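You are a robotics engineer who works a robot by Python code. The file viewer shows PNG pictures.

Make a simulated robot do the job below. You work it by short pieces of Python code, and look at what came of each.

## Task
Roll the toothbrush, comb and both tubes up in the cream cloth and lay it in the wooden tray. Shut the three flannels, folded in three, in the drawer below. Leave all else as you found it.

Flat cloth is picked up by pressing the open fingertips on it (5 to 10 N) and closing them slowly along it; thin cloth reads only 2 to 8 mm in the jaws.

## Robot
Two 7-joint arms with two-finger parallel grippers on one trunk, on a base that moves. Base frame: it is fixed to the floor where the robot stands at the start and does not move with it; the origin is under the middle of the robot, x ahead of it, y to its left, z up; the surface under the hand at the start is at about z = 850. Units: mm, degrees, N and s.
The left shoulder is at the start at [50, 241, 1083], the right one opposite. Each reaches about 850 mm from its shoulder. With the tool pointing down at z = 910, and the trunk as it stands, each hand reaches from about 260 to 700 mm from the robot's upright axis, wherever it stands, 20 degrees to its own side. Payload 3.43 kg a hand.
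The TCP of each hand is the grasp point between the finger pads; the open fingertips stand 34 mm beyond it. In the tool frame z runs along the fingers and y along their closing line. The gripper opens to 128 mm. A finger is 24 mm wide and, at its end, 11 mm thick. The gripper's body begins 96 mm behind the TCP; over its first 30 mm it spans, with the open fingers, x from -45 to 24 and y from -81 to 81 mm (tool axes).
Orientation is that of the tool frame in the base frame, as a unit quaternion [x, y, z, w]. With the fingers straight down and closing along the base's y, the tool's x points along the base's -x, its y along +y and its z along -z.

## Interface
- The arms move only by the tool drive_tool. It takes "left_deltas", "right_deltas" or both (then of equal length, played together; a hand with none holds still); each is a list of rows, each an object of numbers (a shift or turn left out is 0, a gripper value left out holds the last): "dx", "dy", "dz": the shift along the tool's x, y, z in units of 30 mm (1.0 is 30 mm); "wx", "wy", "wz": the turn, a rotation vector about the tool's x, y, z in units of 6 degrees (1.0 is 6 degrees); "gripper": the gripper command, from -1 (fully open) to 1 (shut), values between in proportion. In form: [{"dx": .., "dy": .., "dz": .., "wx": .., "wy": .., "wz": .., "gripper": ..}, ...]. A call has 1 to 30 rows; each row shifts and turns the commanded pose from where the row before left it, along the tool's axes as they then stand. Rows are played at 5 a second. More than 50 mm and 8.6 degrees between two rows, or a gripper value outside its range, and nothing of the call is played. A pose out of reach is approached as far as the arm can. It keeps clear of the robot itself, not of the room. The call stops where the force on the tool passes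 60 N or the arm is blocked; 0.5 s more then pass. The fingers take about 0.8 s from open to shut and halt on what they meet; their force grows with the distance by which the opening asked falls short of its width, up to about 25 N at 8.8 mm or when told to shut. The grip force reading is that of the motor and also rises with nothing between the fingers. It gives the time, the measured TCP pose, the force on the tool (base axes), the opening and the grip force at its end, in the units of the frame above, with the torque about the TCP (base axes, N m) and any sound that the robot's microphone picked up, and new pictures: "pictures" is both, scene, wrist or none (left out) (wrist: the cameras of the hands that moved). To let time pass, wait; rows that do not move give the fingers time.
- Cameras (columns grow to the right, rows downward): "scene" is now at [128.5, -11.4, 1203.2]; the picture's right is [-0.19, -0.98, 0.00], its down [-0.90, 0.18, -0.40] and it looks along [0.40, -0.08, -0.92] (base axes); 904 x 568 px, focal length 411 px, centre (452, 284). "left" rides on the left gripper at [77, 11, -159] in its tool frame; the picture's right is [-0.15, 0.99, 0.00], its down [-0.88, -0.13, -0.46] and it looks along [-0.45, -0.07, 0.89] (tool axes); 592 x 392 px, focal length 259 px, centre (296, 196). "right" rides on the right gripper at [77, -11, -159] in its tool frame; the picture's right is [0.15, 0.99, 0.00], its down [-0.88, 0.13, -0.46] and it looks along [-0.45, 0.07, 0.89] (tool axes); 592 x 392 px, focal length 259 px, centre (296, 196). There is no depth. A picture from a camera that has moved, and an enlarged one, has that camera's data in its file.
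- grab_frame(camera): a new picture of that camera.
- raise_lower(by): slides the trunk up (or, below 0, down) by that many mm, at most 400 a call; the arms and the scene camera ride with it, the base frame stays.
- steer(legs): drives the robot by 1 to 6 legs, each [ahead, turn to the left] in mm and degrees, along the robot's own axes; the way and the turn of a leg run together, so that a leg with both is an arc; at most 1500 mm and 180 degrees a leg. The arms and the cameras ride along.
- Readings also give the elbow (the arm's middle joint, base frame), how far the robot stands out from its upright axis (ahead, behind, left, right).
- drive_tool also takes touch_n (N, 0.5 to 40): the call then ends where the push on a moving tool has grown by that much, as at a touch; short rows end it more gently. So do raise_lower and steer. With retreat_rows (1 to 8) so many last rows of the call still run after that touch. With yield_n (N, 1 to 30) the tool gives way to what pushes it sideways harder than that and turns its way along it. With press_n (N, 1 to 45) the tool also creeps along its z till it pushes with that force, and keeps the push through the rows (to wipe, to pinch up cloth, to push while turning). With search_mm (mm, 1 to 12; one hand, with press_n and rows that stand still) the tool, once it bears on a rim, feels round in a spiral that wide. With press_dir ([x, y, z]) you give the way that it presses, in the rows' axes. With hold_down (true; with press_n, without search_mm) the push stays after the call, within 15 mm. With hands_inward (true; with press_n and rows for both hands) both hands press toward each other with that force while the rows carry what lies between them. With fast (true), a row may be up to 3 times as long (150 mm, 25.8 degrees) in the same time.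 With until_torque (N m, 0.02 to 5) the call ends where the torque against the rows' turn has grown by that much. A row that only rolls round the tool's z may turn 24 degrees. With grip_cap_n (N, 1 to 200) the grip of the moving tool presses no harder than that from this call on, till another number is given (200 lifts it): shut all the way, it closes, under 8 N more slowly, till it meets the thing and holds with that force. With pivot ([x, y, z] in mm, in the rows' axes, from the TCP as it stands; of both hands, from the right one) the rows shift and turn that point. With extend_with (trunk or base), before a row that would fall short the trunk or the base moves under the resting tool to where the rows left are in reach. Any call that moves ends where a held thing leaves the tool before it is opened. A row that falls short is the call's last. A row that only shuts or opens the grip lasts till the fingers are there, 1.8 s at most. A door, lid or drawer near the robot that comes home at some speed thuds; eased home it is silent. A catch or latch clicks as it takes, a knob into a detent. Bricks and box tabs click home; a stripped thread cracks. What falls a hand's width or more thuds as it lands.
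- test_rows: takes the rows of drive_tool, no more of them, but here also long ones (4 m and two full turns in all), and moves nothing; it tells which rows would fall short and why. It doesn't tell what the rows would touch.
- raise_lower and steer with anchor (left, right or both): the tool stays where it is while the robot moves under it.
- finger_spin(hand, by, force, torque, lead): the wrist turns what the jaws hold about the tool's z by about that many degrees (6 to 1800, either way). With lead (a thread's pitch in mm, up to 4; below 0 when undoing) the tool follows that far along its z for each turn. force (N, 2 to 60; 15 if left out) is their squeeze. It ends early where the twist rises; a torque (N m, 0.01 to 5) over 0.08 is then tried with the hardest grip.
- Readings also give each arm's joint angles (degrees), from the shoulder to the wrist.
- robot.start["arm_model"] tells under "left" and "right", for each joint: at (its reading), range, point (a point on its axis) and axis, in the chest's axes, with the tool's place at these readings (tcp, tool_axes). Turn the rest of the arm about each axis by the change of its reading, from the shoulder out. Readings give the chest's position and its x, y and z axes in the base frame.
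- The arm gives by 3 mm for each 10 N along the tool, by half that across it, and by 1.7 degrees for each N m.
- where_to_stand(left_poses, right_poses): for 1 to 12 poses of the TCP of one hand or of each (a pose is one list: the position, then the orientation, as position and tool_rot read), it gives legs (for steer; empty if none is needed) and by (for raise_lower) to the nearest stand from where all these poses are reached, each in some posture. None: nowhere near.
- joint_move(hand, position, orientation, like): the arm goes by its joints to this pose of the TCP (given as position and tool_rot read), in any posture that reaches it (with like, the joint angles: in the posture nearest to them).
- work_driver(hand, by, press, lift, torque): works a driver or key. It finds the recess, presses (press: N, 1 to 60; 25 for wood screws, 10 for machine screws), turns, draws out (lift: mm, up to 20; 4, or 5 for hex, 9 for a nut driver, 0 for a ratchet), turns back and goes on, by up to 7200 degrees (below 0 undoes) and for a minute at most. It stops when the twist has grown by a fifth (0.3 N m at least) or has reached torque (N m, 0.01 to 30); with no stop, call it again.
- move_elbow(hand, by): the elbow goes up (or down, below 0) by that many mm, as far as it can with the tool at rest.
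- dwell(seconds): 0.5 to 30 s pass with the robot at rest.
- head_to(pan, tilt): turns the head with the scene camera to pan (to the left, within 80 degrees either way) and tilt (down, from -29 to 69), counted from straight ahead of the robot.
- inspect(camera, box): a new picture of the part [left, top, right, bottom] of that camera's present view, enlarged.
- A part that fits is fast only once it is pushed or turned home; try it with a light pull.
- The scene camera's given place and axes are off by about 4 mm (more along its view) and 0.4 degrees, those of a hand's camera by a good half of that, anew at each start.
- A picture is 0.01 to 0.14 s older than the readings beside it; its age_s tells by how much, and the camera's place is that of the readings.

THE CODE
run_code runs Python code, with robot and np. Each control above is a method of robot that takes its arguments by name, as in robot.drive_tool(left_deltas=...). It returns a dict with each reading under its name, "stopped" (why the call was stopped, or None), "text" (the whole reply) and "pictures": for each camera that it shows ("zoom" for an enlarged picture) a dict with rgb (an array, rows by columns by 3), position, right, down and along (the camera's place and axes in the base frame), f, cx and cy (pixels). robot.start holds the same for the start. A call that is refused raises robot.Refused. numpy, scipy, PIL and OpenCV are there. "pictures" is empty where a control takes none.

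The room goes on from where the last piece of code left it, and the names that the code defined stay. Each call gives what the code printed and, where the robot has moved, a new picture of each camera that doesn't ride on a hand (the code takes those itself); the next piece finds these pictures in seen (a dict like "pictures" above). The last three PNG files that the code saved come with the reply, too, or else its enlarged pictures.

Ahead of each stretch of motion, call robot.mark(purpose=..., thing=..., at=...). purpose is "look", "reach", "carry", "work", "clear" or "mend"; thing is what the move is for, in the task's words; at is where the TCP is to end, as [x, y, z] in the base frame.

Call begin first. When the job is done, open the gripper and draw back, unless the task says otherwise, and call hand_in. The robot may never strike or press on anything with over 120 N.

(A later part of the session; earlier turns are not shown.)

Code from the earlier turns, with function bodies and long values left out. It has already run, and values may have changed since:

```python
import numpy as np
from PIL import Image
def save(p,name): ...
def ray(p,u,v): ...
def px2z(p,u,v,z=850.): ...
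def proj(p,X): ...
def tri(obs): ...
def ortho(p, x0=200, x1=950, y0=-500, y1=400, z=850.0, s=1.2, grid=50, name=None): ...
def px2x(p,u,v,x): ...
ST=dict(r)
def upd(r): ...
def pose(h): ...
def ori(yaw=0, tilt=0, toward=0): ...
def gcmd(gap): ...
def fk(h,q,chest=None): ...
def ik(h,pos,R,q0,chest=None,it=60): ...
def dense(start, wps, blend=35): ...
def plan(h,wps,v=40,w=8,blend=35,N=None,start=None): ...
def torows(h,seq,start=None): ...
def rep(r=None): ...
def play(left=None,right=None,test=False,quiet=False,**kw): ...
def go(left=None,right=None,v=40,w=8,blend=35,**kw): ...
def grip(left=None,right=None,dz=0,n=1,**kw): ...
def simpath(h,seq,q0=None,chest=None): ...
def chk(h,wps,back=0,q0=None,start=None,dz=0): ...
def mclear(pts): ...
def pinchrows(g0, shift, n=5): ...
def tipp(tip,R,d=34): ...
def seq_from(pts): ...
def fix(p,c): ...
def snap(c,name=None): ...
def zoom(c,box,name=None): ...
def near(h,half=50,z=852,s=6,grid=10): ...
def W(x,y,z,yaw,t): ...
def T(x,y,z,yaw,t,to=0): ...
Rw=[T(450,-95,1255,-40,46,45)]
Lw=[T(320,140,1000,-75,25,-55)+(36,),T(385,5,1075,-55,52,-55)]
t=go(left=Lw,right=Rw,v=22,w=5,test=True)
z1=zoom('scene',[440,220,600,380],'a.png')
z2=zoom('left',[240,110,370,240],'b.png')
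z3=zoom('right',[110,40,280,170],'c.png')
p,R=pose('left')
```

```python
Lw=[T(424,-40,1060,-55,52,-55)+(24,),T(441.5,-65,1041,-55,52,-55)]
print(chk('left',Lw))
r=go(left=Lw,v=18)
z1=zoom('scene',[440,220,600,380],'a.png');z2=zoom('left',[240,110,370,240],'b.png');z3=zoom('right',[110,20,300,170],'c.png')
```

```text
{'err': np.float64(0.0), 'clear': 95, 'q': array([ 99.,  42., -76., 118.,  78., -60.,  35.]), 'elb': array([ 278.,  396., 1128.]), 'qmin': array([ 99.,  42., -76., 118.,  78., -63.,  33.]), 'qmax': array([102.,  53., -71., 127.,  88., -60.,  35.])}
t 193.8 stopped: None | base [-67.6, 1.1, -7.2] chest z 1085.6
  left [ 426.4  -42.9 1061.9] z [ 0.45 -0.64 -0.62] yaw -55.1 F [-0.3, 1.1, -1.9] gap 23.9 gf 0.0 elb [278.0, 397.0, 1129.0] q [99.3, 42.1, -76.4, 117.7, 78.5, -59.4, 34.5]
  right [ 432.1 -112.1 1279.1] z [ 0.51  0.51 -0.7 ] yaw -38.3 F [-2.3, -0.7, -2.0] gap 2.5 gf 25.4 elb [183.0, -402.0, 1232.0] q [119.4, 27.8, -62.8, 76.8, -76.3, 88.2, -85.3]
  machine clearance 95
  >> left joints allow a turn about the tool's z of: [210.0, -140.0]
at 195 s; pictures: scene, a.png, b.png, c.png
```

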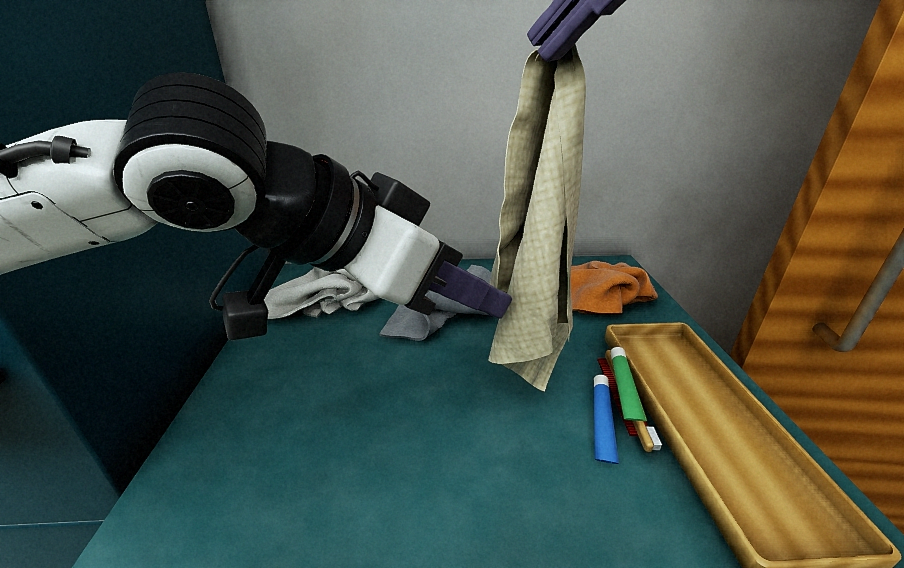

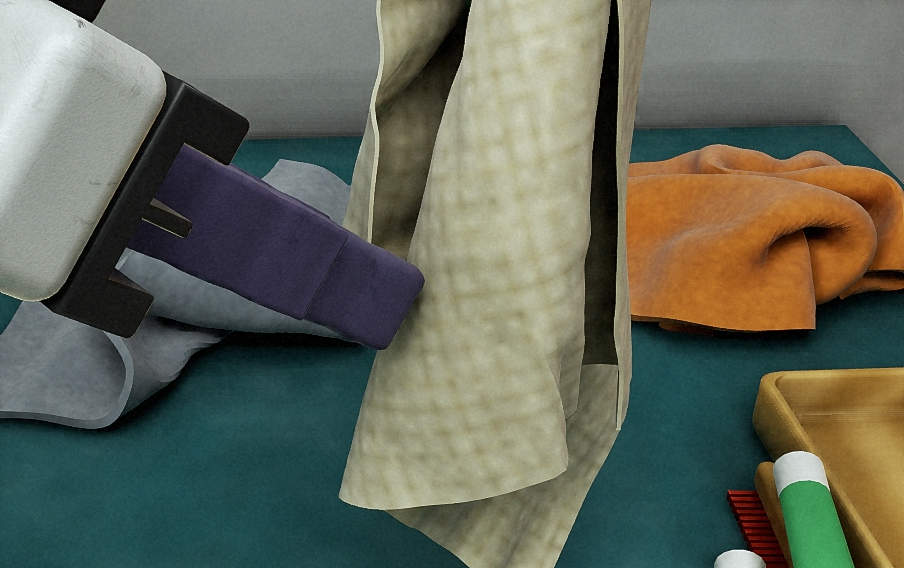

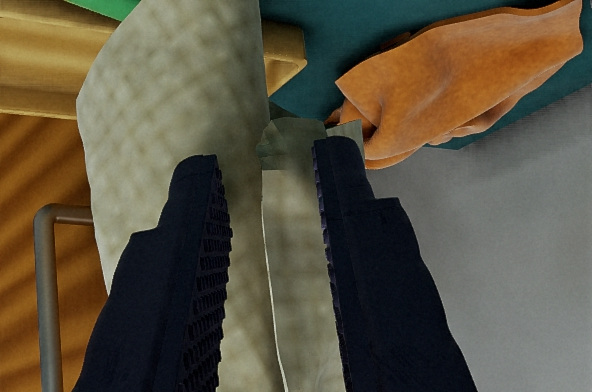

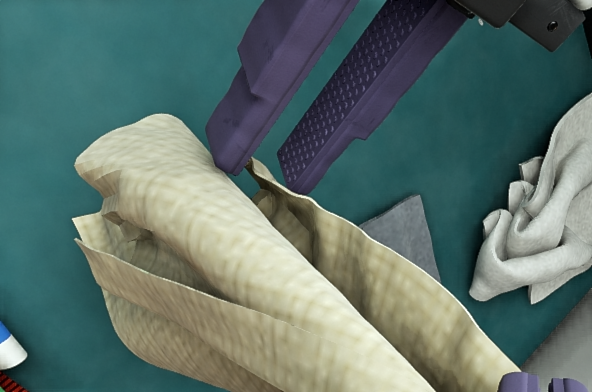

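```python
p,R=pose('left')
q=p+R.apply([0,6,3])
r=play(left=[(p+R.apply([0,3,0]),R,36),(p+R.apply([0,6,0]),R,None),(q,R,None),(q,R,None),(q+R.apply([0,-2,1]),R,22),(q+R.apply([0,-3,2]),R,0),(q+R.apply([0,-3,2]),R,None),(q+R.apply([0,-3,2]),R,None),(q+R.apply([0,-3,2]),R,None)])
z1=zoom('scene',[440,220,600,380],'a.png');z2=zoom('left',[240,110,370,240],'b.png');z3=zoom('right',[110,20,300,170],'c.png')
```

```text
t 196.7 stopped: None | base [-67.6, 1.1, -7.2] chest z 1085.6
  left [ 431.5  -44.9 1058.4] z [ 0.45 -0.65 -0.62] yaw -55.2 F [0.3, 0.7, -0.8] gap 4.5 gf 24.8 elb [279.0, 394.0, 1127.0] q [98.6, 41.6, -76.6, 116.8, 78.0, -58.9, 33.9]
  right [ 432.1 -112.2 1279. ] z [ 0.51  0.51 -0.7 ] yaw -38.3 F [-2.5, -0.6, -2.0] gap 2.5 gf 25.2 elb [183.0, -403.0, 1232.0] q [119.4, 27.8, -62.8, 76.8, -76.3, 88.2, -85.3]
  machine clearance 92
  >> left joints allow a turn about the tool's z of: [210.0, -140.0]
at 198 s; pictures: scene, a.png, b.png, c.png
```

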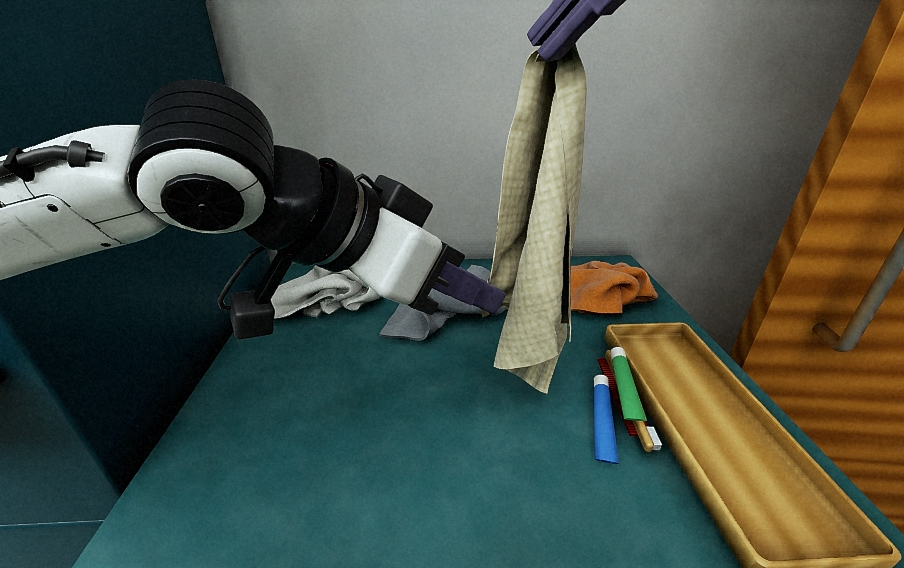

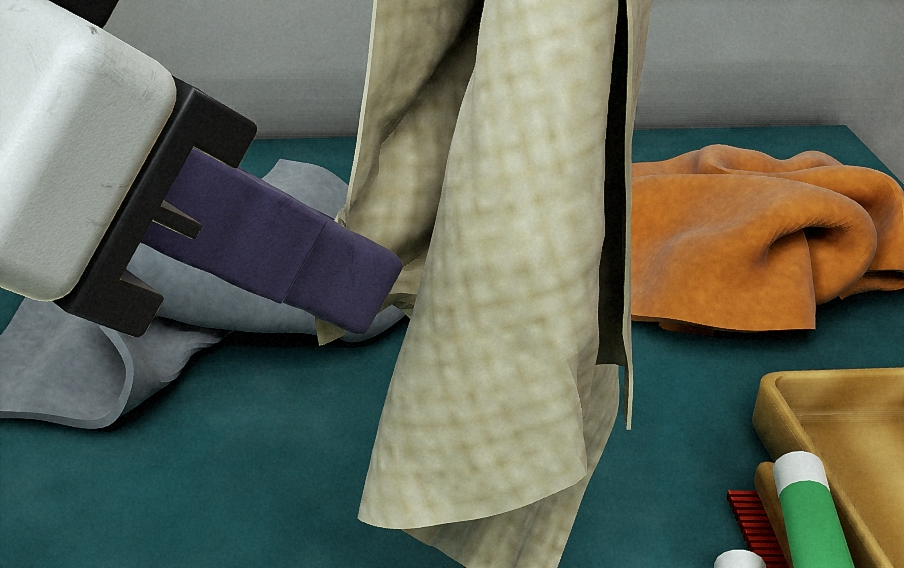

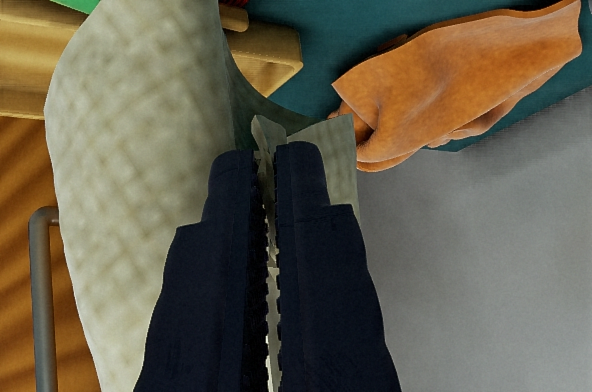

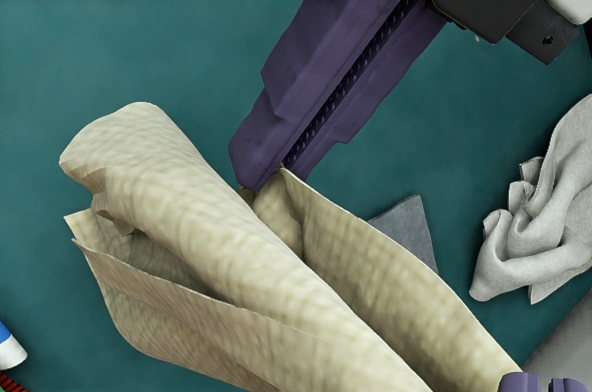

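```python
robot.mark(purpose='mend',thing='spread the cream cloth',at=[470,-120,1215])
r=upd(robot.steer(legs=[[0,7]]));rep(r)
pl,Rl=pose('left');pr,Rr_=pose('right')
Lw=[T(455,50,1110,-62,46,-35),T(480,105,1195,-80,42,-12)]
Rw=[T(462,-85,1245,-52,44,35),T(480,-112,1195,-75,42,15)]
print(pl+Rl.apply([0,0,34]),pr+Rr_.apply([0,0,34]))
print(chk('left',Lw),chk('right',Rw))
t=go(left=Lw,right=Rw,v=20,w=5,test=True)
if 'every row' in t:
    r=go(left=Lw,right=Rw,v=20,w=5)
    z1=zoom('scene',[280,60,640,460],'a.png');snap('left','b.png');snap('right','c.png')
```

```text
t 199.2 stopped: None | base [-63.0, -1.0, -0.1] chest z 1085.6
  left [ 433.4   15.3 1058.5] z [ 0.52 -0.59 -0.62] yaw -48.2 F [0.3, 1.9, -2.9] gap 4.5 gf 24.8 elb [229.0, 433.0, 1127.0] q [98.6, 41.7, -76.5, 116.8, 78.0, -59.0, 33.9]
  right [ 442.1  -51.8 1279.5] z [ 0.44  0.56 -0.7 ] yaw -31.4 F [-0.8, -0.2, -1.7] gap 2.5 gf 24.5 elb [230.0, -370.0, 1232.0] q [119.4, 27.8, -62.8, 76.7, -76.3, 88.2, -85.4]
  machine clearance 120
[ 451.18   -4.7  1037.52] [ 457.21  -32.66 1255.81]
{'err': np.float64(0.0), 'clear': 122, 'q': array([125.,  32., -77.,  92.,  89., -93., -17.]), 'elb': array([ 209.,  387., 1248.]), 'qmin': array([101.,  32., -77.,  92.,  81., -93., -17.]), 'qmax': array([125.,  42., -75., 116.,  90., -62.,  30.])} {'err': np.float64(0.3), 'clear': 497, 'q': array([123.,  34., -75.,  92., -91.,  93., -43.]), 'elb': array([ 210., -396., 1238.]), 'qmin': array([120.,  29., -75.,  79., -91.,  89., -81.]), 'qmax': array([123.,  34., -64.,  92., -78.,  93., -43.])}
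12 rows: every row is in reach
t 202.9 stopped: None | base [-63.0, -1.0, -0.1] chest z 1085.6
  left [ 457.4  108.5 1220.4] z [ 0.65 -0.14 -0.74] yaw -73.5 F [0.5, -3.8, -3.6] gap 2.5 gf 25.1 elb [212.0, 386.0, 1246.0] q [124.7, 31.3, -76.3, 91.8, 88.7, -93.4, -17.2]
  right [ 457.4 -115.2 1220.7] z [ 0.65  0.18 -0.74] yaw -75.0 F [-0.4, 4.8, -0.7] gap 2.5 gf 25.5 elb [212.0, -395.0, 1236.0] q [122.6, 33.4, -73.6, 92.6, -91.2, 93.1, -42.9]
  machine clearance 141
  >> left joints allow a turn about the tool's z of: [150.0, -190.0]
  >> right joints allow a turn about the tool's z of: [210.0, -120.0]
at 205 s; pictures: scene, a.png, b.png, c.png
```

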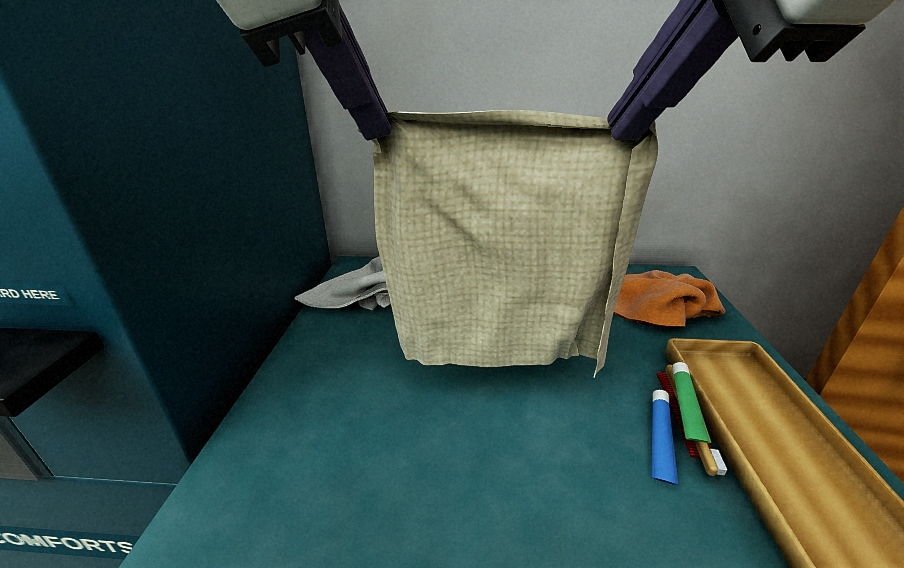

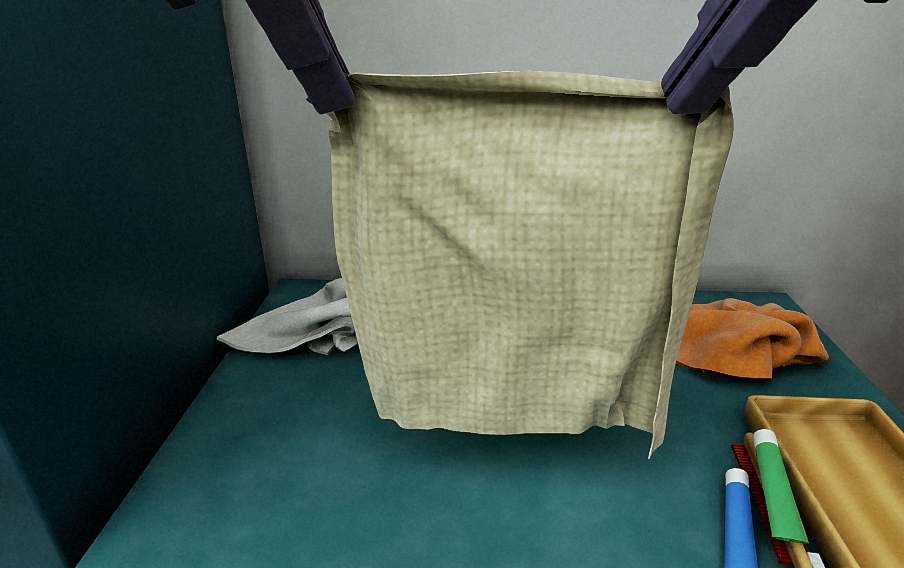

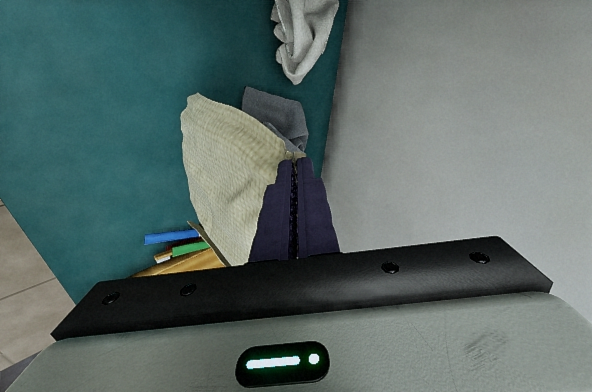

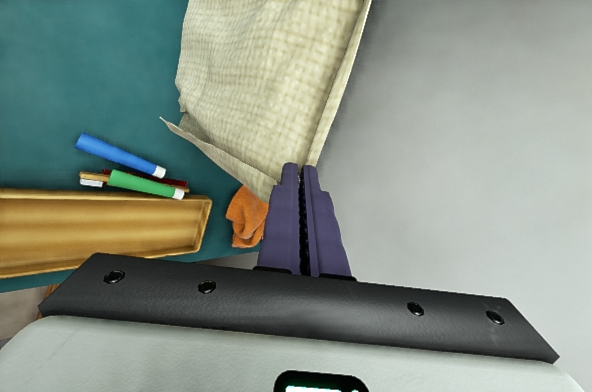

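```python
def both(path,yl,yr,toe=12):
    # path: (x,z,tilt) of the fingertips
    Lw=[T(x,yl,z,-90+toe*t/42*0.8,t,-toe*t/42) for x,z,t in path];Rw=[T(x,yr,z,-90+toe*t/42*1.2,t,toe*t/42) for x,z,t in path]
    return Lw,Rw
path=[(300,1172,26),(268,1152,24),(285,1130,24),(420,998,22),(545,878,20),(562,866,20)]
Lw,Rw=both(path,113,-100)
print(chk('left',Lw),chk('right',Rw))
n=max(len(plan('left',Lw,24,5,10)),len(plan('right',Rw,24,5,10)))
Ls=plan('left',Lw,24,5,10,N=n);Rs=plan('right',Rw,24,5,10,N=n)
print(n,[round(float(np.linalg.norm(a[0]+a[1].apply([0,0,34])-b[0]-b[1].apply([0,0,34])))) for a,b in zip(Ls,Rs)])
t=play(Ls,Rs,test=True)
```

```text
{'err': np.float64(0.0), 'clear': 68, 'q': array([ 96.,  25., -92.,  79.,  80., -78., -30.]), 'elb': array([ 277.,  353., 1113.]), 'qmin': array([  96.,   25.,  -92.,   79.,   80., -110.,  -30.]), 'qmax': array([132.,  36., -69., 115., 118., -78.,   3.])} {'err': np.float64(0.0), 'clear': 441, 'q': array([  95.,   23.,  -92.,   78., -101.,   78.,  -41.]), 'elb': array([ 281., -343., 1112.]), 'qmin': array([  95.,   23.,  -92.,   78., -101.,   78.,  -41.]), 'qmax': array([132.,  34., -68., 114., -63., 110.,  -9.])}
27 [213, 213, 213, 213, 213, 213, 213, 213, 213, 213, 213, 213, 213, 213, 213, 213, 213, 213, 213, 213, 213, 213, 213, 213, 213, 213, 213]
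27 rows: every row is in reach
at 205 s; pictures: scene
```

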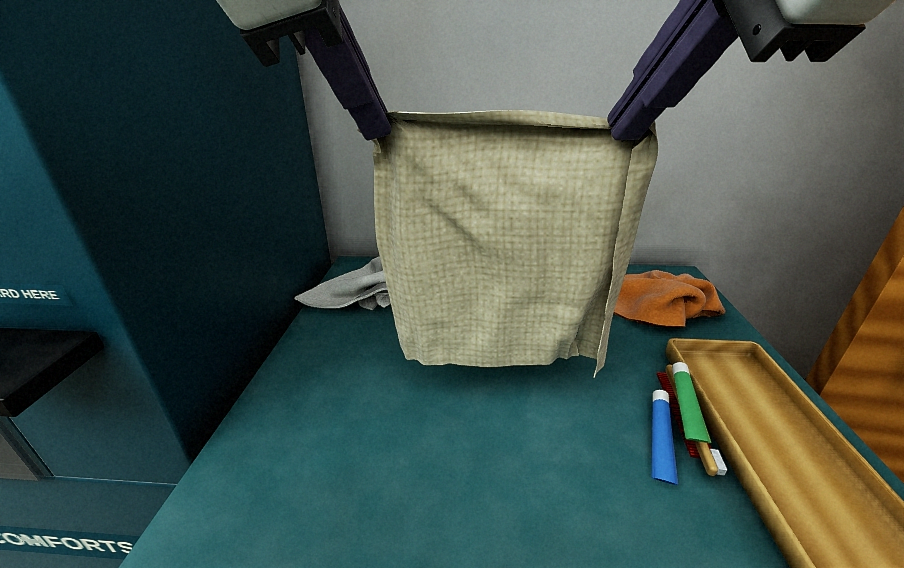

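```python
path=[(300,1172,26),(268,1152,24),(285,1130,24),(420,998,22),(545,878,12),(562,865,10)]
Lw,Rw=both(path,108,-105,toe=6)
c=chk('left',Lw);print(c)
n=max(len(plan('left',Lw,24,5,10)),len(plan('right',Rw,24,5,10)))
Ls=plan('left',Lw,24,5,10,N=n);Rs=plan('right',Rw,24,5,10,N=n)
print([round(x[2]) for x in simpath('left',Ls)])
t=play(Ls,Rs,test=True)
if 'every row' in t and c['clear']>=69:
    robot.mark(purpose='mend',thing='spread the cream cloth',at=list(Rs[-1][0]))
    r=play(Ls,Rs)
    upd(robot.head_to(pan=0,tilt=50))
    ps=snap('scene');ortho(ps,x0=230,x1=640,y0=-290,y1=180,z=852,s=2.2,grid=20,name='o1.png');snap('left','b.png');snap('right','c.png')
```

```text
{'err': np.float64(0.1), 'clear': 75, 'q': array([ 96.,  16., -92.,  61.,  88., -85., -43.]), 'elb': array([ 290.,  308., 1116.]), 'qmin': array([  96.,   16.,  -92.,   61.,   87., -111.,  -43.]), 'qmax': array([133.,  34., -70., 114., 117., -85.,   1.])}
[147, 156, 165, 173, 181, 188, 195, 199, 200, 194, 187, 179, 169, 160, 150, 141, 132, 123, 113, 103, 94, 86, 80, 76, 74, 76, 79]
27 rows: every row is in reach
t 210.4 stopped: None | base [-63.0, -1.0, -0.1] chest z 1085.3
  left [556.1 108.7 899.1] z [ 0.17 -0.01 -0.98] yaw -88.8 F [0.5, -4.9, -1.2] gap 2.5 gf 25.0 elb [288.0, 307.0, 1136.0] q [100.2, 15.9, -100.0, 61.7, 95.1, -81.0, -43.5]
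  right [ 555.3 -107.4  898. ] z [ 0.17  0.01 -0.98] yaw -88.4 F [-0.4, 6.3, 0.4] gap 2.5 gf 25.8 elb [288.0, -307.0, 1136.0] q [100.3, 15.9, -100.5, 61.9, -84.6, 80.7, -46.0]
  machine clearance 81
  >> left joints allow a turn about the tool's z of: [120.0, -220.0]
  >> right joints allow a turn about the tool's z of: [220.0, -120.0]
at 212 s; pictures: scene, o1.png, b.png, c.png
```

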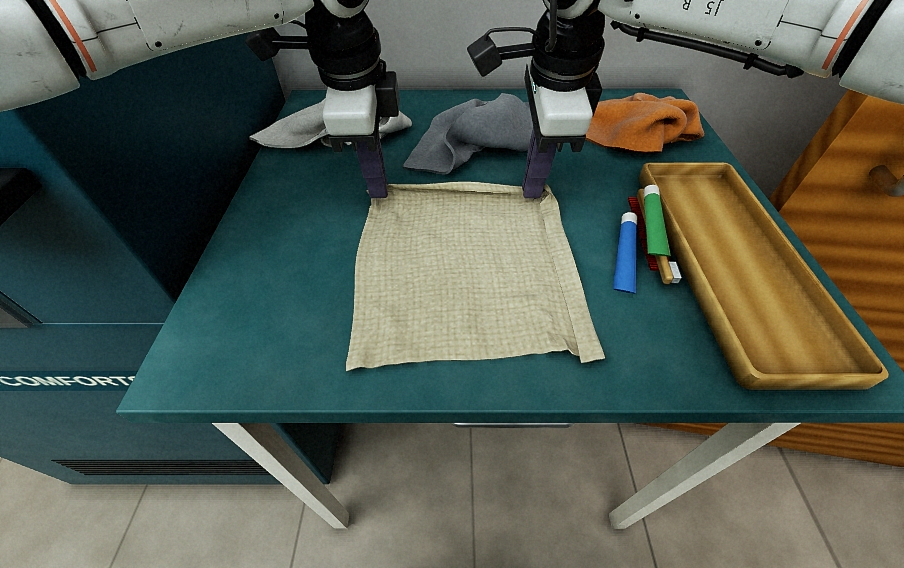

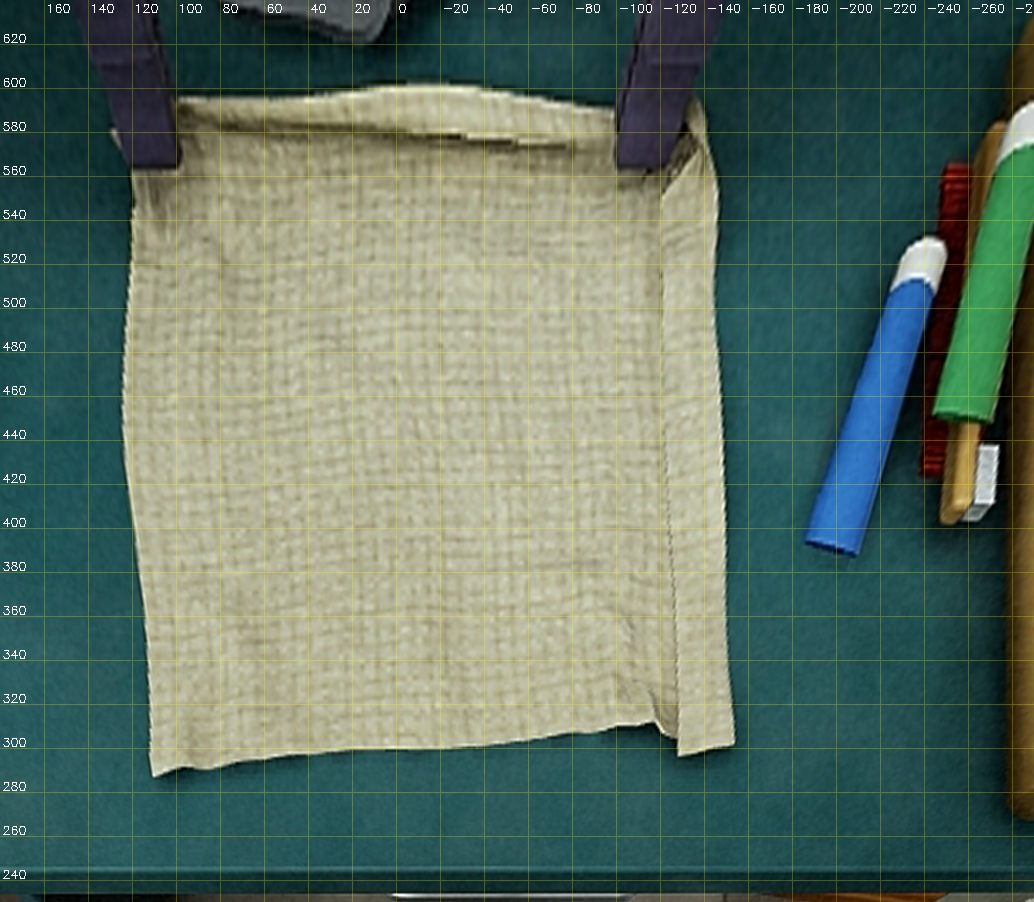

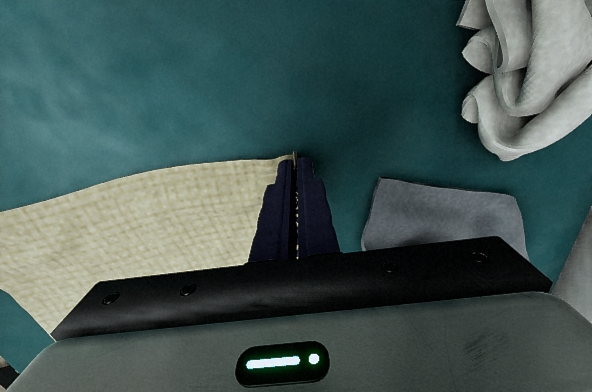

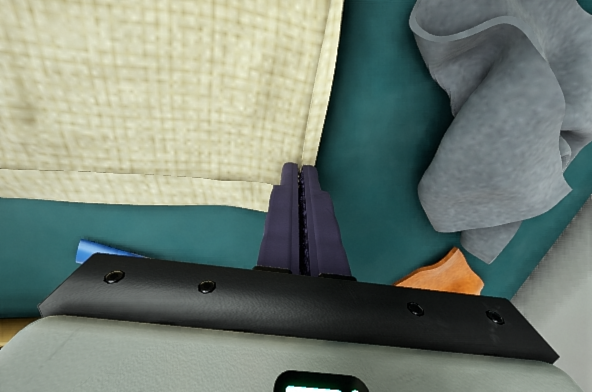

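```python
pl,Rl=pose('left');pr,Rr_=pose('right')
go(left=[(pl+[0,-4,-4],Rl)],right=[(pr+[0,4,-3],Rr_)],quiet=True)
robot.mark(purpose='clear',thing='cream cloth',at=[505,-250,965])
grip(left=26,right=26,quiet=True)
pl,Rl=pose('left');pr,Rr_=pose('right')
Lw=[(pl+[18,0,4],Rl),(pl+[16,-5,50],Rl),([430,75,965],ori(-90,14,0)),([290,130,965],ori(-90,5,0)),([275,215,965],ori(-90))]
Rw=[(pr+[18,0,4],Rr_),(pr+[16,0,55],Rr_),([500,-245,965],ori(-10),40)]
print(chk('left',Lw),chk('right',Rw))
t=go(left=Lw,right=Rw,blend=15,test=True)
if 'every row' in t:
    r=go(left=Lw,right=Rw,blend=15)
    pr_=snap('right','a.png');zr=zoom('right',[200,40,400,260]);zs=zoom('scene',[590,170,710,300],'b.png')
    Image.fromarray(np.hstack([ortho(zr,x0=370,x1=600,y0=-310,y1=-160,z=z,s=4,grid=10) for z in(858,875)])).save('o1.png')
```

```text
{'err': np.float64(0.1), 'clear': 88, 'q': array([115.,  57., -94., 127., 111., -96., -20.]), 'elb': array([ 158.,  489., 1163.]), 'qmin': array([100.,  12., -99.,  54.,  96., -96., -47.]), 'qmax': array([115.,  57., -93., 127., 111., -82.,  -8.])} {'err': np.float64(0.1), 'clear': 438, 'q': array([ 106.,   34.,  -95.,   69.,  -79.,   98., -135.]), 'elb': array([ 246., -400., 1156.]), 'qmin': array([ 100.,   12., -100.,   54.,  -84.,   82., -135.]), 'qmax': array([106.,  34., -95.,  69., -79.,  98., -50.])}
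13 rows: every row is in reach
t 220.7 stopped: None | base [-63.0, -1.0, -0.1] chest z 1086.5
  left [274.9 216.  965.6] z [-0.  0. -1.] yaw -90.2 F [-0.1, -1.0, -0.3] gap 26.5 gf 0.1 elb [156.0, 490.0, 1168.0] q [116.4, 56.7, -95.1, 126.5, 111.7, -95.2, -20.1]
  right [ 499.8 -245.4  965.8] z [ 0.  0. -1.] yaw -10.2 F [-1.5, 1.0, 0.1] gap 39.4 gf 0.1 elb [246.0, -400.0, 1155.0] q [105.1, 34.5, -94.3, 69.5, -79.9, 98.4, -134.5]
  machine clearance 145
  >> left joints allow a turn about the tool's z of: [150.0, -210.0]
  >> right joints allow a turn about the tool's z of: [310.0, -30.0]
at 221 s; pictures: scene, a.png, b.png, o1.png
```

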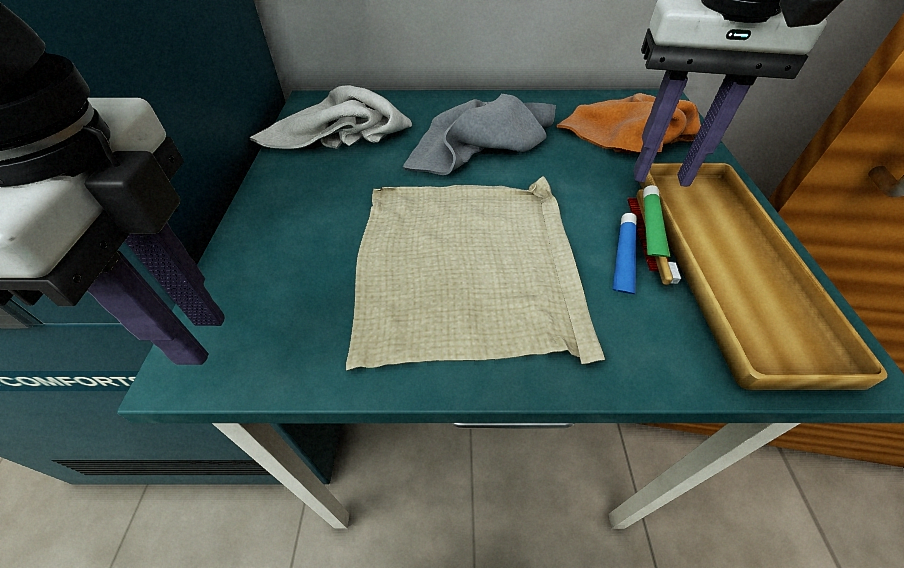

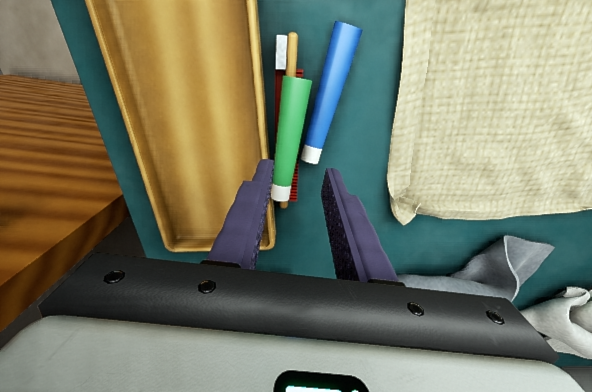

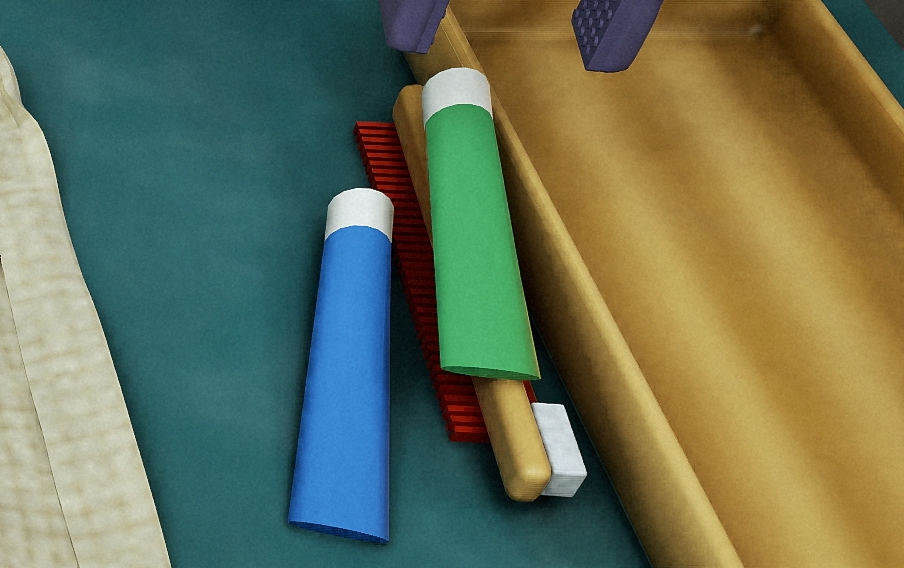

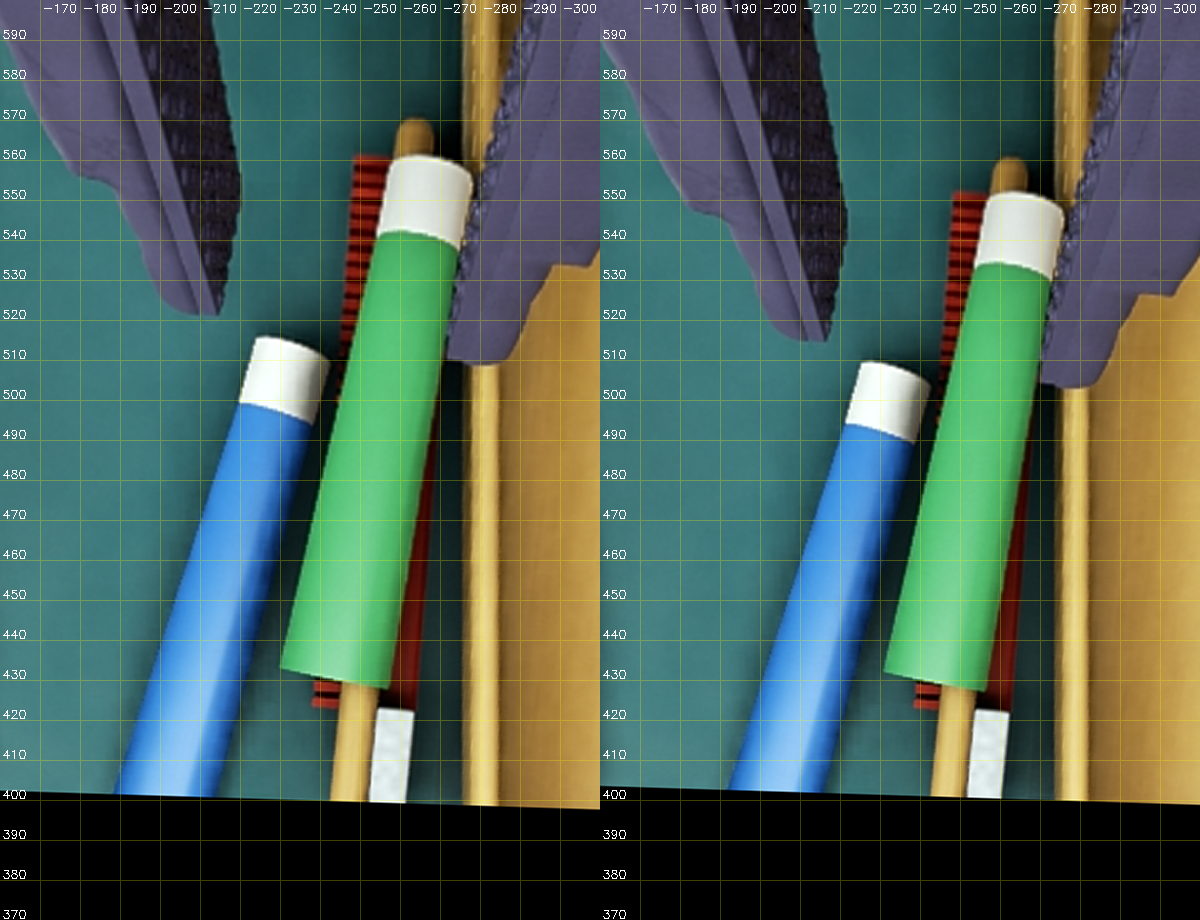

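```python
def o2w(c,r,z,x1=600,y1=-160,s=4): return np.array([x1-r/s,y1-c/s,z])
def tri2(uvs,cr,z=858):
    u=proj(zr,o2w(*cr,z));return tri([(zs,*uvs),(zr,*u)])
print('green crimp L',tri2((441,368),(281,668)),'R',tri2((540,378),(390,688)))
print('green cap seam L',tri2((424,124),(377,231)),'R',tri2((493,115),(459,250)))
print('blue crimp L',tri([(zs,289,521),(pr_,335,21)]),'R',tri([(zs,388,543),(pr_,362,27)]))
print('comb near L',tri2((448,428),(313,706)),'far L',tri2((355,122),(355,156)))
print('bristle',tri2((563,404),(414,711)))
ps=snap('scene');ortho(ps,x0=270,x1=620,y0=-180,y1=150,z=852,s=2.6,grid=20,name='o1.png');
```

```text
green crimp L (array([ 432.43, -230.78,  871.74]), [array([1. , 0.6]), array([0.4, 0.4])]) R (array([ 427.81, -256.36,  872.48]), [array([2., 1.]), array([0.9, 0.8])])
green cap seam L (array([ 533.37, -253.95,  876.27]), [array([-1.4, -0.9]), array([-0.6, -0.5])]) R (array([ 526.42, -271.14,  884.16]), [array([2.5, 1.7]), array([1.2, 1. ])])
blue crimp L (array([ 392.2 , -198.33,  845.76]), [array([43.6, 21.1]), array([11.1,  8.7])]) R (array([ 385.56, -195.94,  863.37]), [array([-36.3, -23.1]), array([-9. , -9.3])])
comb near L (array([ 424.35, -237.17,  855.47]), [array([4.5, 2.3]), array([2. , 1.6])]) far L (array([ 563.63, -248.91,  852.95]), [array([-0.3, -0.1]), array([-0.1, -0.1])])
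bristle (array([ 422.36, -262.45,  868.05]), [array([1.6, 0.7]), array([0.7, 0.6])])
at 221 s; pictures: o1.png
```

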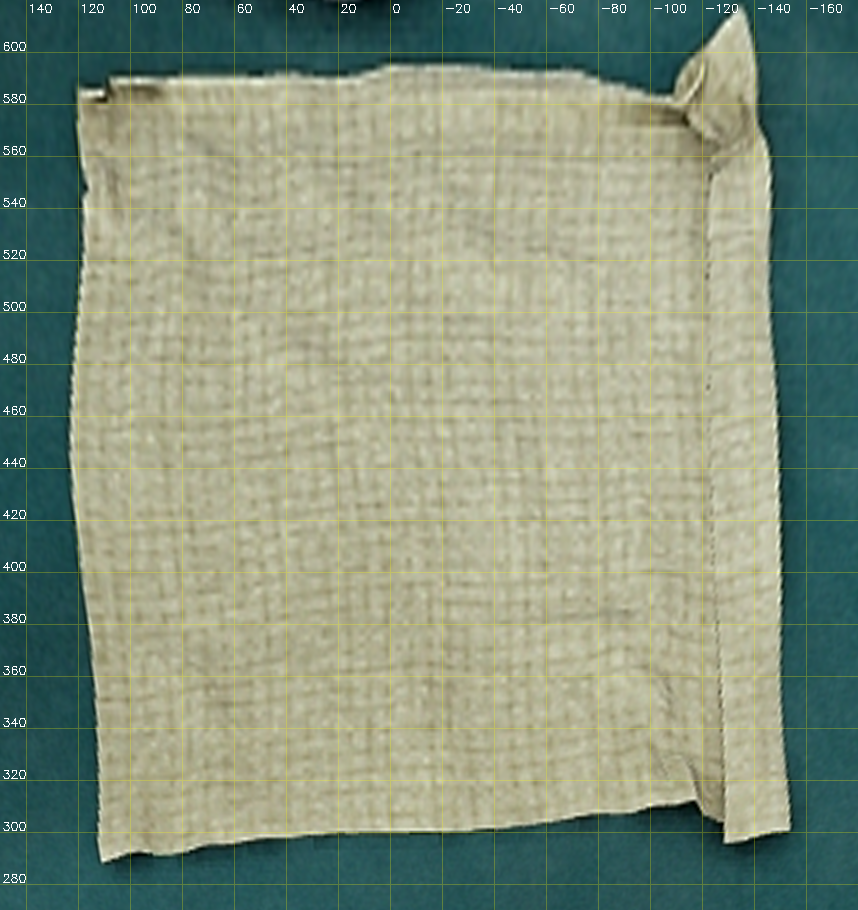

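```python
robot.mark(purpose='reach',thing='toothpaste tube',at=[453,-246,902])
Rq=ori(-9)
r=go(right=[([453,-246,935],Rq,30),([453,-246,917],Rq)],v=20,quiet=True)
r=go(right=[([453,-246,902],Rq)],v=5,touch_n=5)
zoom('right',[220,90,380,230],'a.png')
if pose('right')[0][2]<905:
    r=grip(right=0,grip_cap_n=11)
    zoom('right',[220,90,380,230],'b.png')
```

```text
t 223.4 stopped: None | base [-63.0, -1.0, -0.1] chest z 1086.0
  left [275.1 215.9 965.5] z [-0.  0. -1.] yaw -90.2 F [-0.4, -1.1, -0.6] gap 26.5 gf 0.0 elb [157.0, 489.0, 1168.0] q [116.4, 56.6, -95.1, 126.5, 111.8, -95.2, -20.0]
  right [ 452.9 -245.   902.4] z [ 0.  0. -1.] yaw -8.8 F [-0.4, -0.8, 0.2] gap 31.5 gf 0.2 elb [223.0, -440.0, 1130.0] q [101.1, 43.5, -96.9, 87.8, -81.9, 91.0, -127.2]
  machine clearance 145
  >> right joints allow a turn about the tool's z of: [300.0, -40.0]
t 224.7 stopped: None | base [-63.0, -1.0, -0.1] chest z 1086.0
  left [275.1 215.9 965.6] z [-0.  0. -1.] yaw -90.2 F [-0.3, -1.1, -0.5] gap 26.5 gf 0.1 elb [155.9, 489.0, 1168.0] q [116.4, 56.6, -95.1, 126.5, 111.8, -95.2, -20.0]
  right [ 452.8 -245.1  902.4] z [ 0.  0. -1.] yaw -8.8 F [-0.4, -1.1, 0.2] gap 22.3 gf 8.6 elb [223.0, -440.0, 1130.0] q [101.1, 43.5, -96.9, 87.8, -81.8, 91.0, -127.2]
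  machine clearance 145
  >> right joints allow a turn about the tool's z of: [300.0, -40.0]
at 225 s; pictures: scene, a.png, b.png
```

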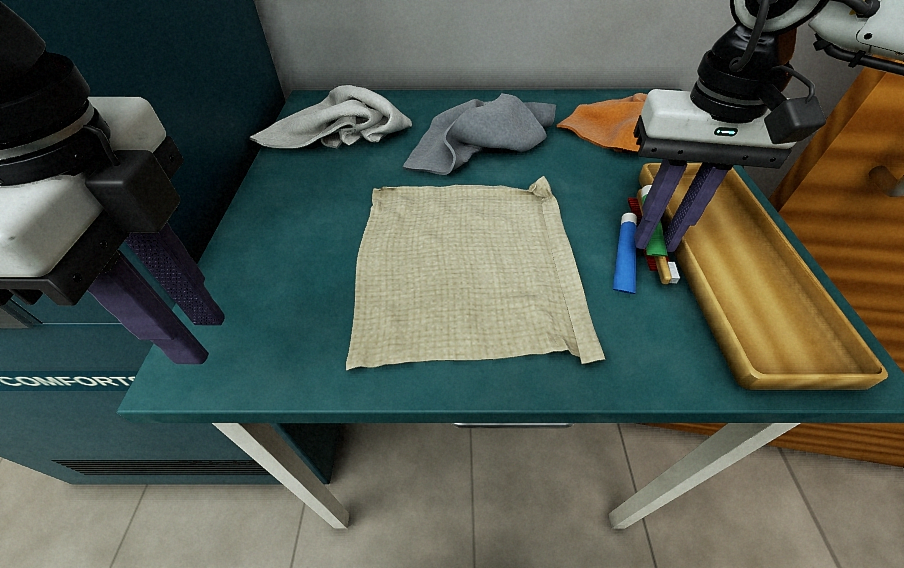

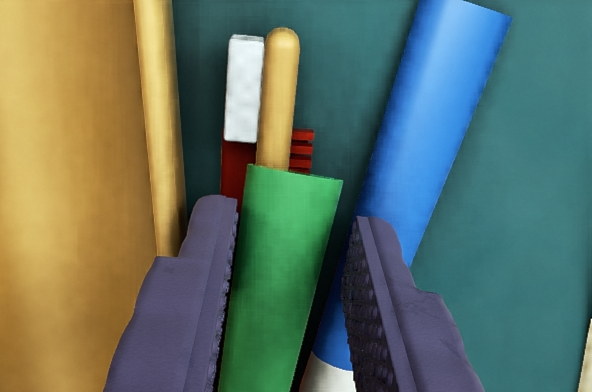

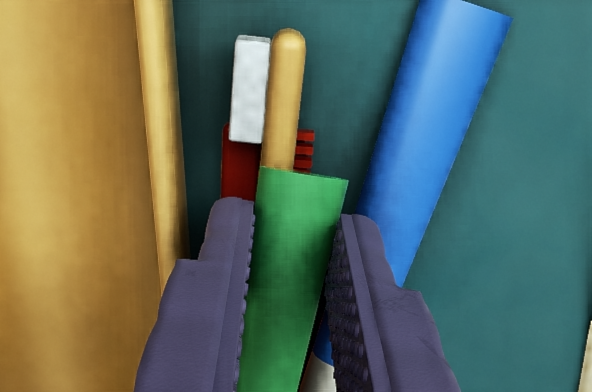

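```python
robot.mark(purpose='carry',thing='toothpaste tube',at=[416,14,889])
Ra=ori(-87)
Rw=[([452,-238,945],ori(-13)),([417,8,935],Ra),([416,14,889],Ra)]
r=go(right=Rw,v=32);zoom('scene',[400,200,560,330],'a.png')
if ST['right_finger_gap']>15:
    robot.mark(purpose='clear',thing='toothpaste tube',at=[416,14,889])
    grip(right=36,quiet=True)
    robot.mark(purpose='reach',thing='shower gel tube',at=[440,-213,886])
    Rq=ori(-15.5)
    r=go(right=[([416,12,935],Ra),([440,-213,935],Rq,33),([440,-213,912],Rq)])
    zr=zoom('right',[200,40,400,260]);ortho(zr,x0=370,x1=600,y0=-310,y1=-160,z=858,s=4,grid=10,name='o1.png')
```

```text
t 227.8 stopped: None | base [-63.0, -1.0, -0.1] chest z 1085.6
  left [275.1 215.9 965.5] z [-0.  0. -1.] yaw -90.2 F [0.2, -0.2, -0.4] gap 26.5 gf 0.0 elb [156.0, 489.0, 1167.0] q [116.5, 56.6, -95.1, 126.4, 111.8, -95.3, -20.0]
  right [416.6  13.4 887.9] z [ 0.01  0.   -1.  ] yaw -86.8 F [-1.9, 0.7, -0.4] gap 22.1 gf 9.9 elb [291.0, -260.0, 1152.0] q [103.0, 7.2, -101.0, 78.5, -75.6, 83.4, -23.8]
  machine clearance 145
  >> right joints allow a turn about the tool's z of: [220.0, -150.0]
t 231.7 stopped: None | base [-63.0, -1.0, -0.1] chest z 1086.0
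  left [275.1 215.8 965.6] z [-0.  0. -1.] yaw -90.2 F [0.3, -0.7, -0.1] gap 26.5 gf 0.0 elb [156.0, 489.0, 1168.0] q [116.4, 56.7, -95.1, 126.5, 111.8, -95.2, -20.0]
  right [ 438.9 -213.8  910.7] z [-0.01  0.01 -1.  ] yaw -15.7 F [-0.7, -0.2, 0.0] gap 33.1 gf 0.1 elb [230.0, -430.0, 1135.0] q [101.9, 41.2, -96.0, 90.9, -80.5, 91.6, -114.9]
  machine clearance 145
  >> right joints allow a turn about the tool's z of: [290.0, -50.0]
at 232 s; pictures: scene, a.png, o1.png
```

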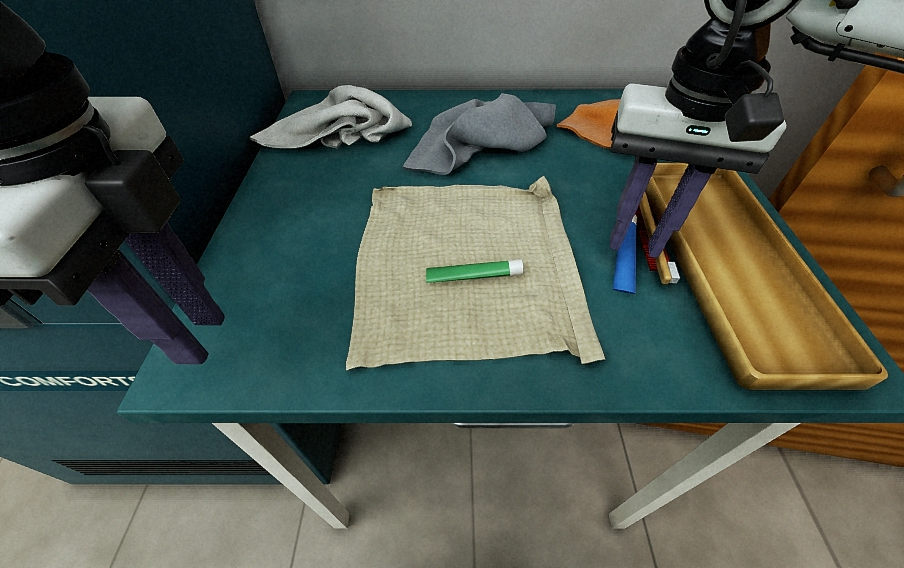

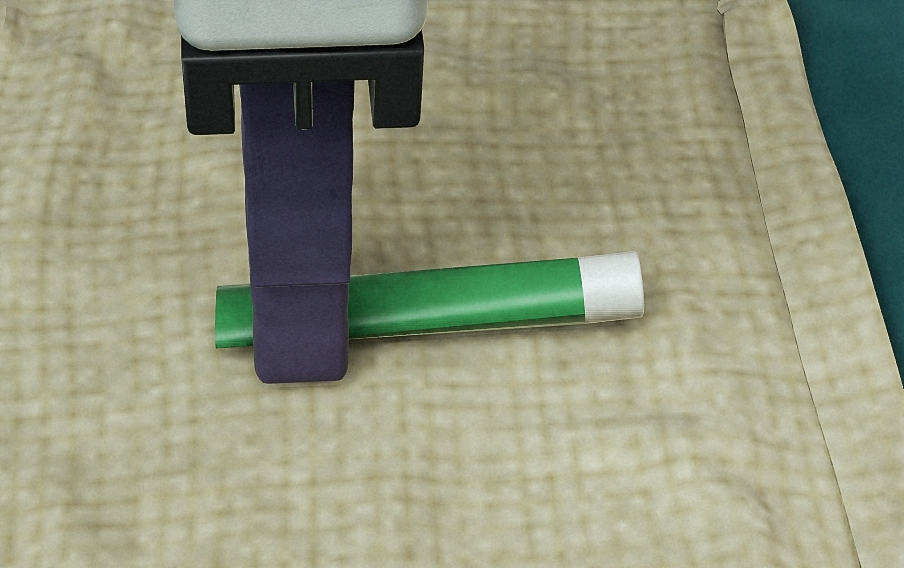

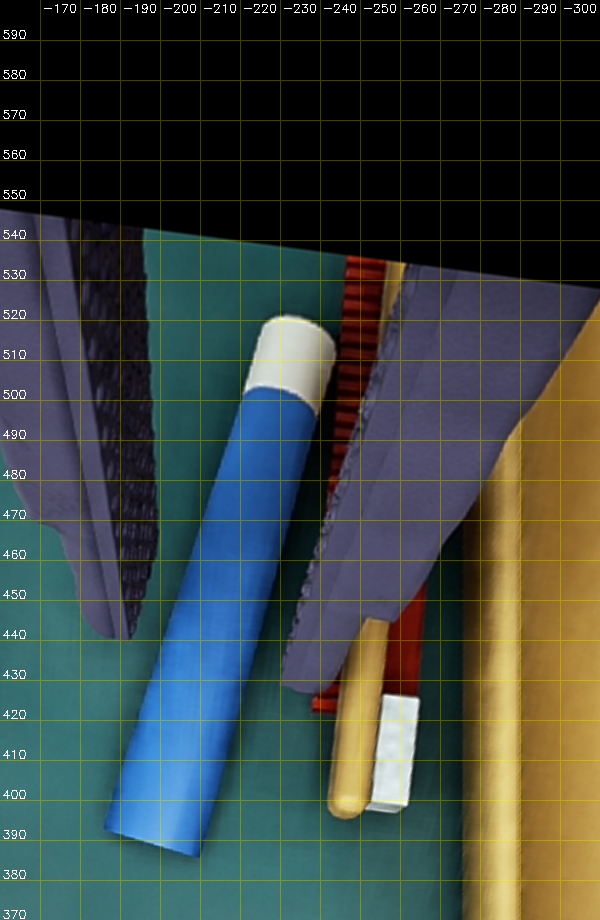

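```python
r=go(right=[([433,-207.5,897],Rq)],v=15,quiet=True)
r=go(right=[([433,-207.5,886],Rq)],v=6,touch_n=5,quiet=True)
r=grip(right=0,grip_cap_n=10)
if 17<ST['right_finger_gap']<27:
    robot.mark(purpose='carry',thing='shower gel tube',at=[441,4,901])
    Rw=[([433,-203,940],ori(-19)),([442,0,935],Ra),([442,5,903],Ra)]
    r=go(right=Rw,v=32);zoom('scene',[400,200,560,330],'a.png')
    zr=zoom('right',[200,40,400,260]);ortho(zr,x0=370,x1=500,y0=-110,y1=70,z=862,s=5,grid=10,name='o1.png')
```

```text
t 234.9 stopped: None | base [-63.0, -1.0, -0.1] chest z 1086.0
  left [275.1 215.9 965.6] z [-0.  0. -1.] yaw -90.2 F [-0.1, -0.9, -0.1] gap 26.5 gf 0.1 elb [156.0, 489.0, 1168.0] q [116.4, 56.6, -95.1, 126.5, 111.8, -95.2, -20.0]
  right [ 433.3 -207.6  886. ] z [ 0. -0. -1.] yaw -15.2 F [-1.8, 2.4, 1.2] gap 21.1 gf 8.6 elb [231.1, -431.0, 1125.1] q [99.7, 41.3, -97.1, 93.7, -83.0, 88.9, -112.9]
  machine clearance 145
  >> right joints allow a turn about the tool's z of: [300.0, -60.0]
t 237.9 stopped: None | base [-63.0, -1.0, -0.1] chest z 1086.1
  left [275.1 215.8 965.5] z [-0.  0. -1.] yaw -90.2 F [0.1, 0.5, -0.7] gap 26.5 gf 0.0 elb [157.0, 489.0, 1168.0] q [116.4, 56.6, -95.1, 126.5, 111.8, -95.2, -20.0]
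  right [442.1   5.3 903.1] z [ 0.  0. -1.] yaw -86.9 F [-1.7, -0.5, -0.7] gap 21.1 gf 9.0 elb [292.0, -256.0, 1153.0] q [103.0, 6.4, -99.7, 71.6, -75.0, 86.2, -29.4]
  machine clearance 145
  >> right joints allow a turn about the tool's z of: [220.0, -140.0]
at 238 s; pictures: scene, a.png, o1.png
```

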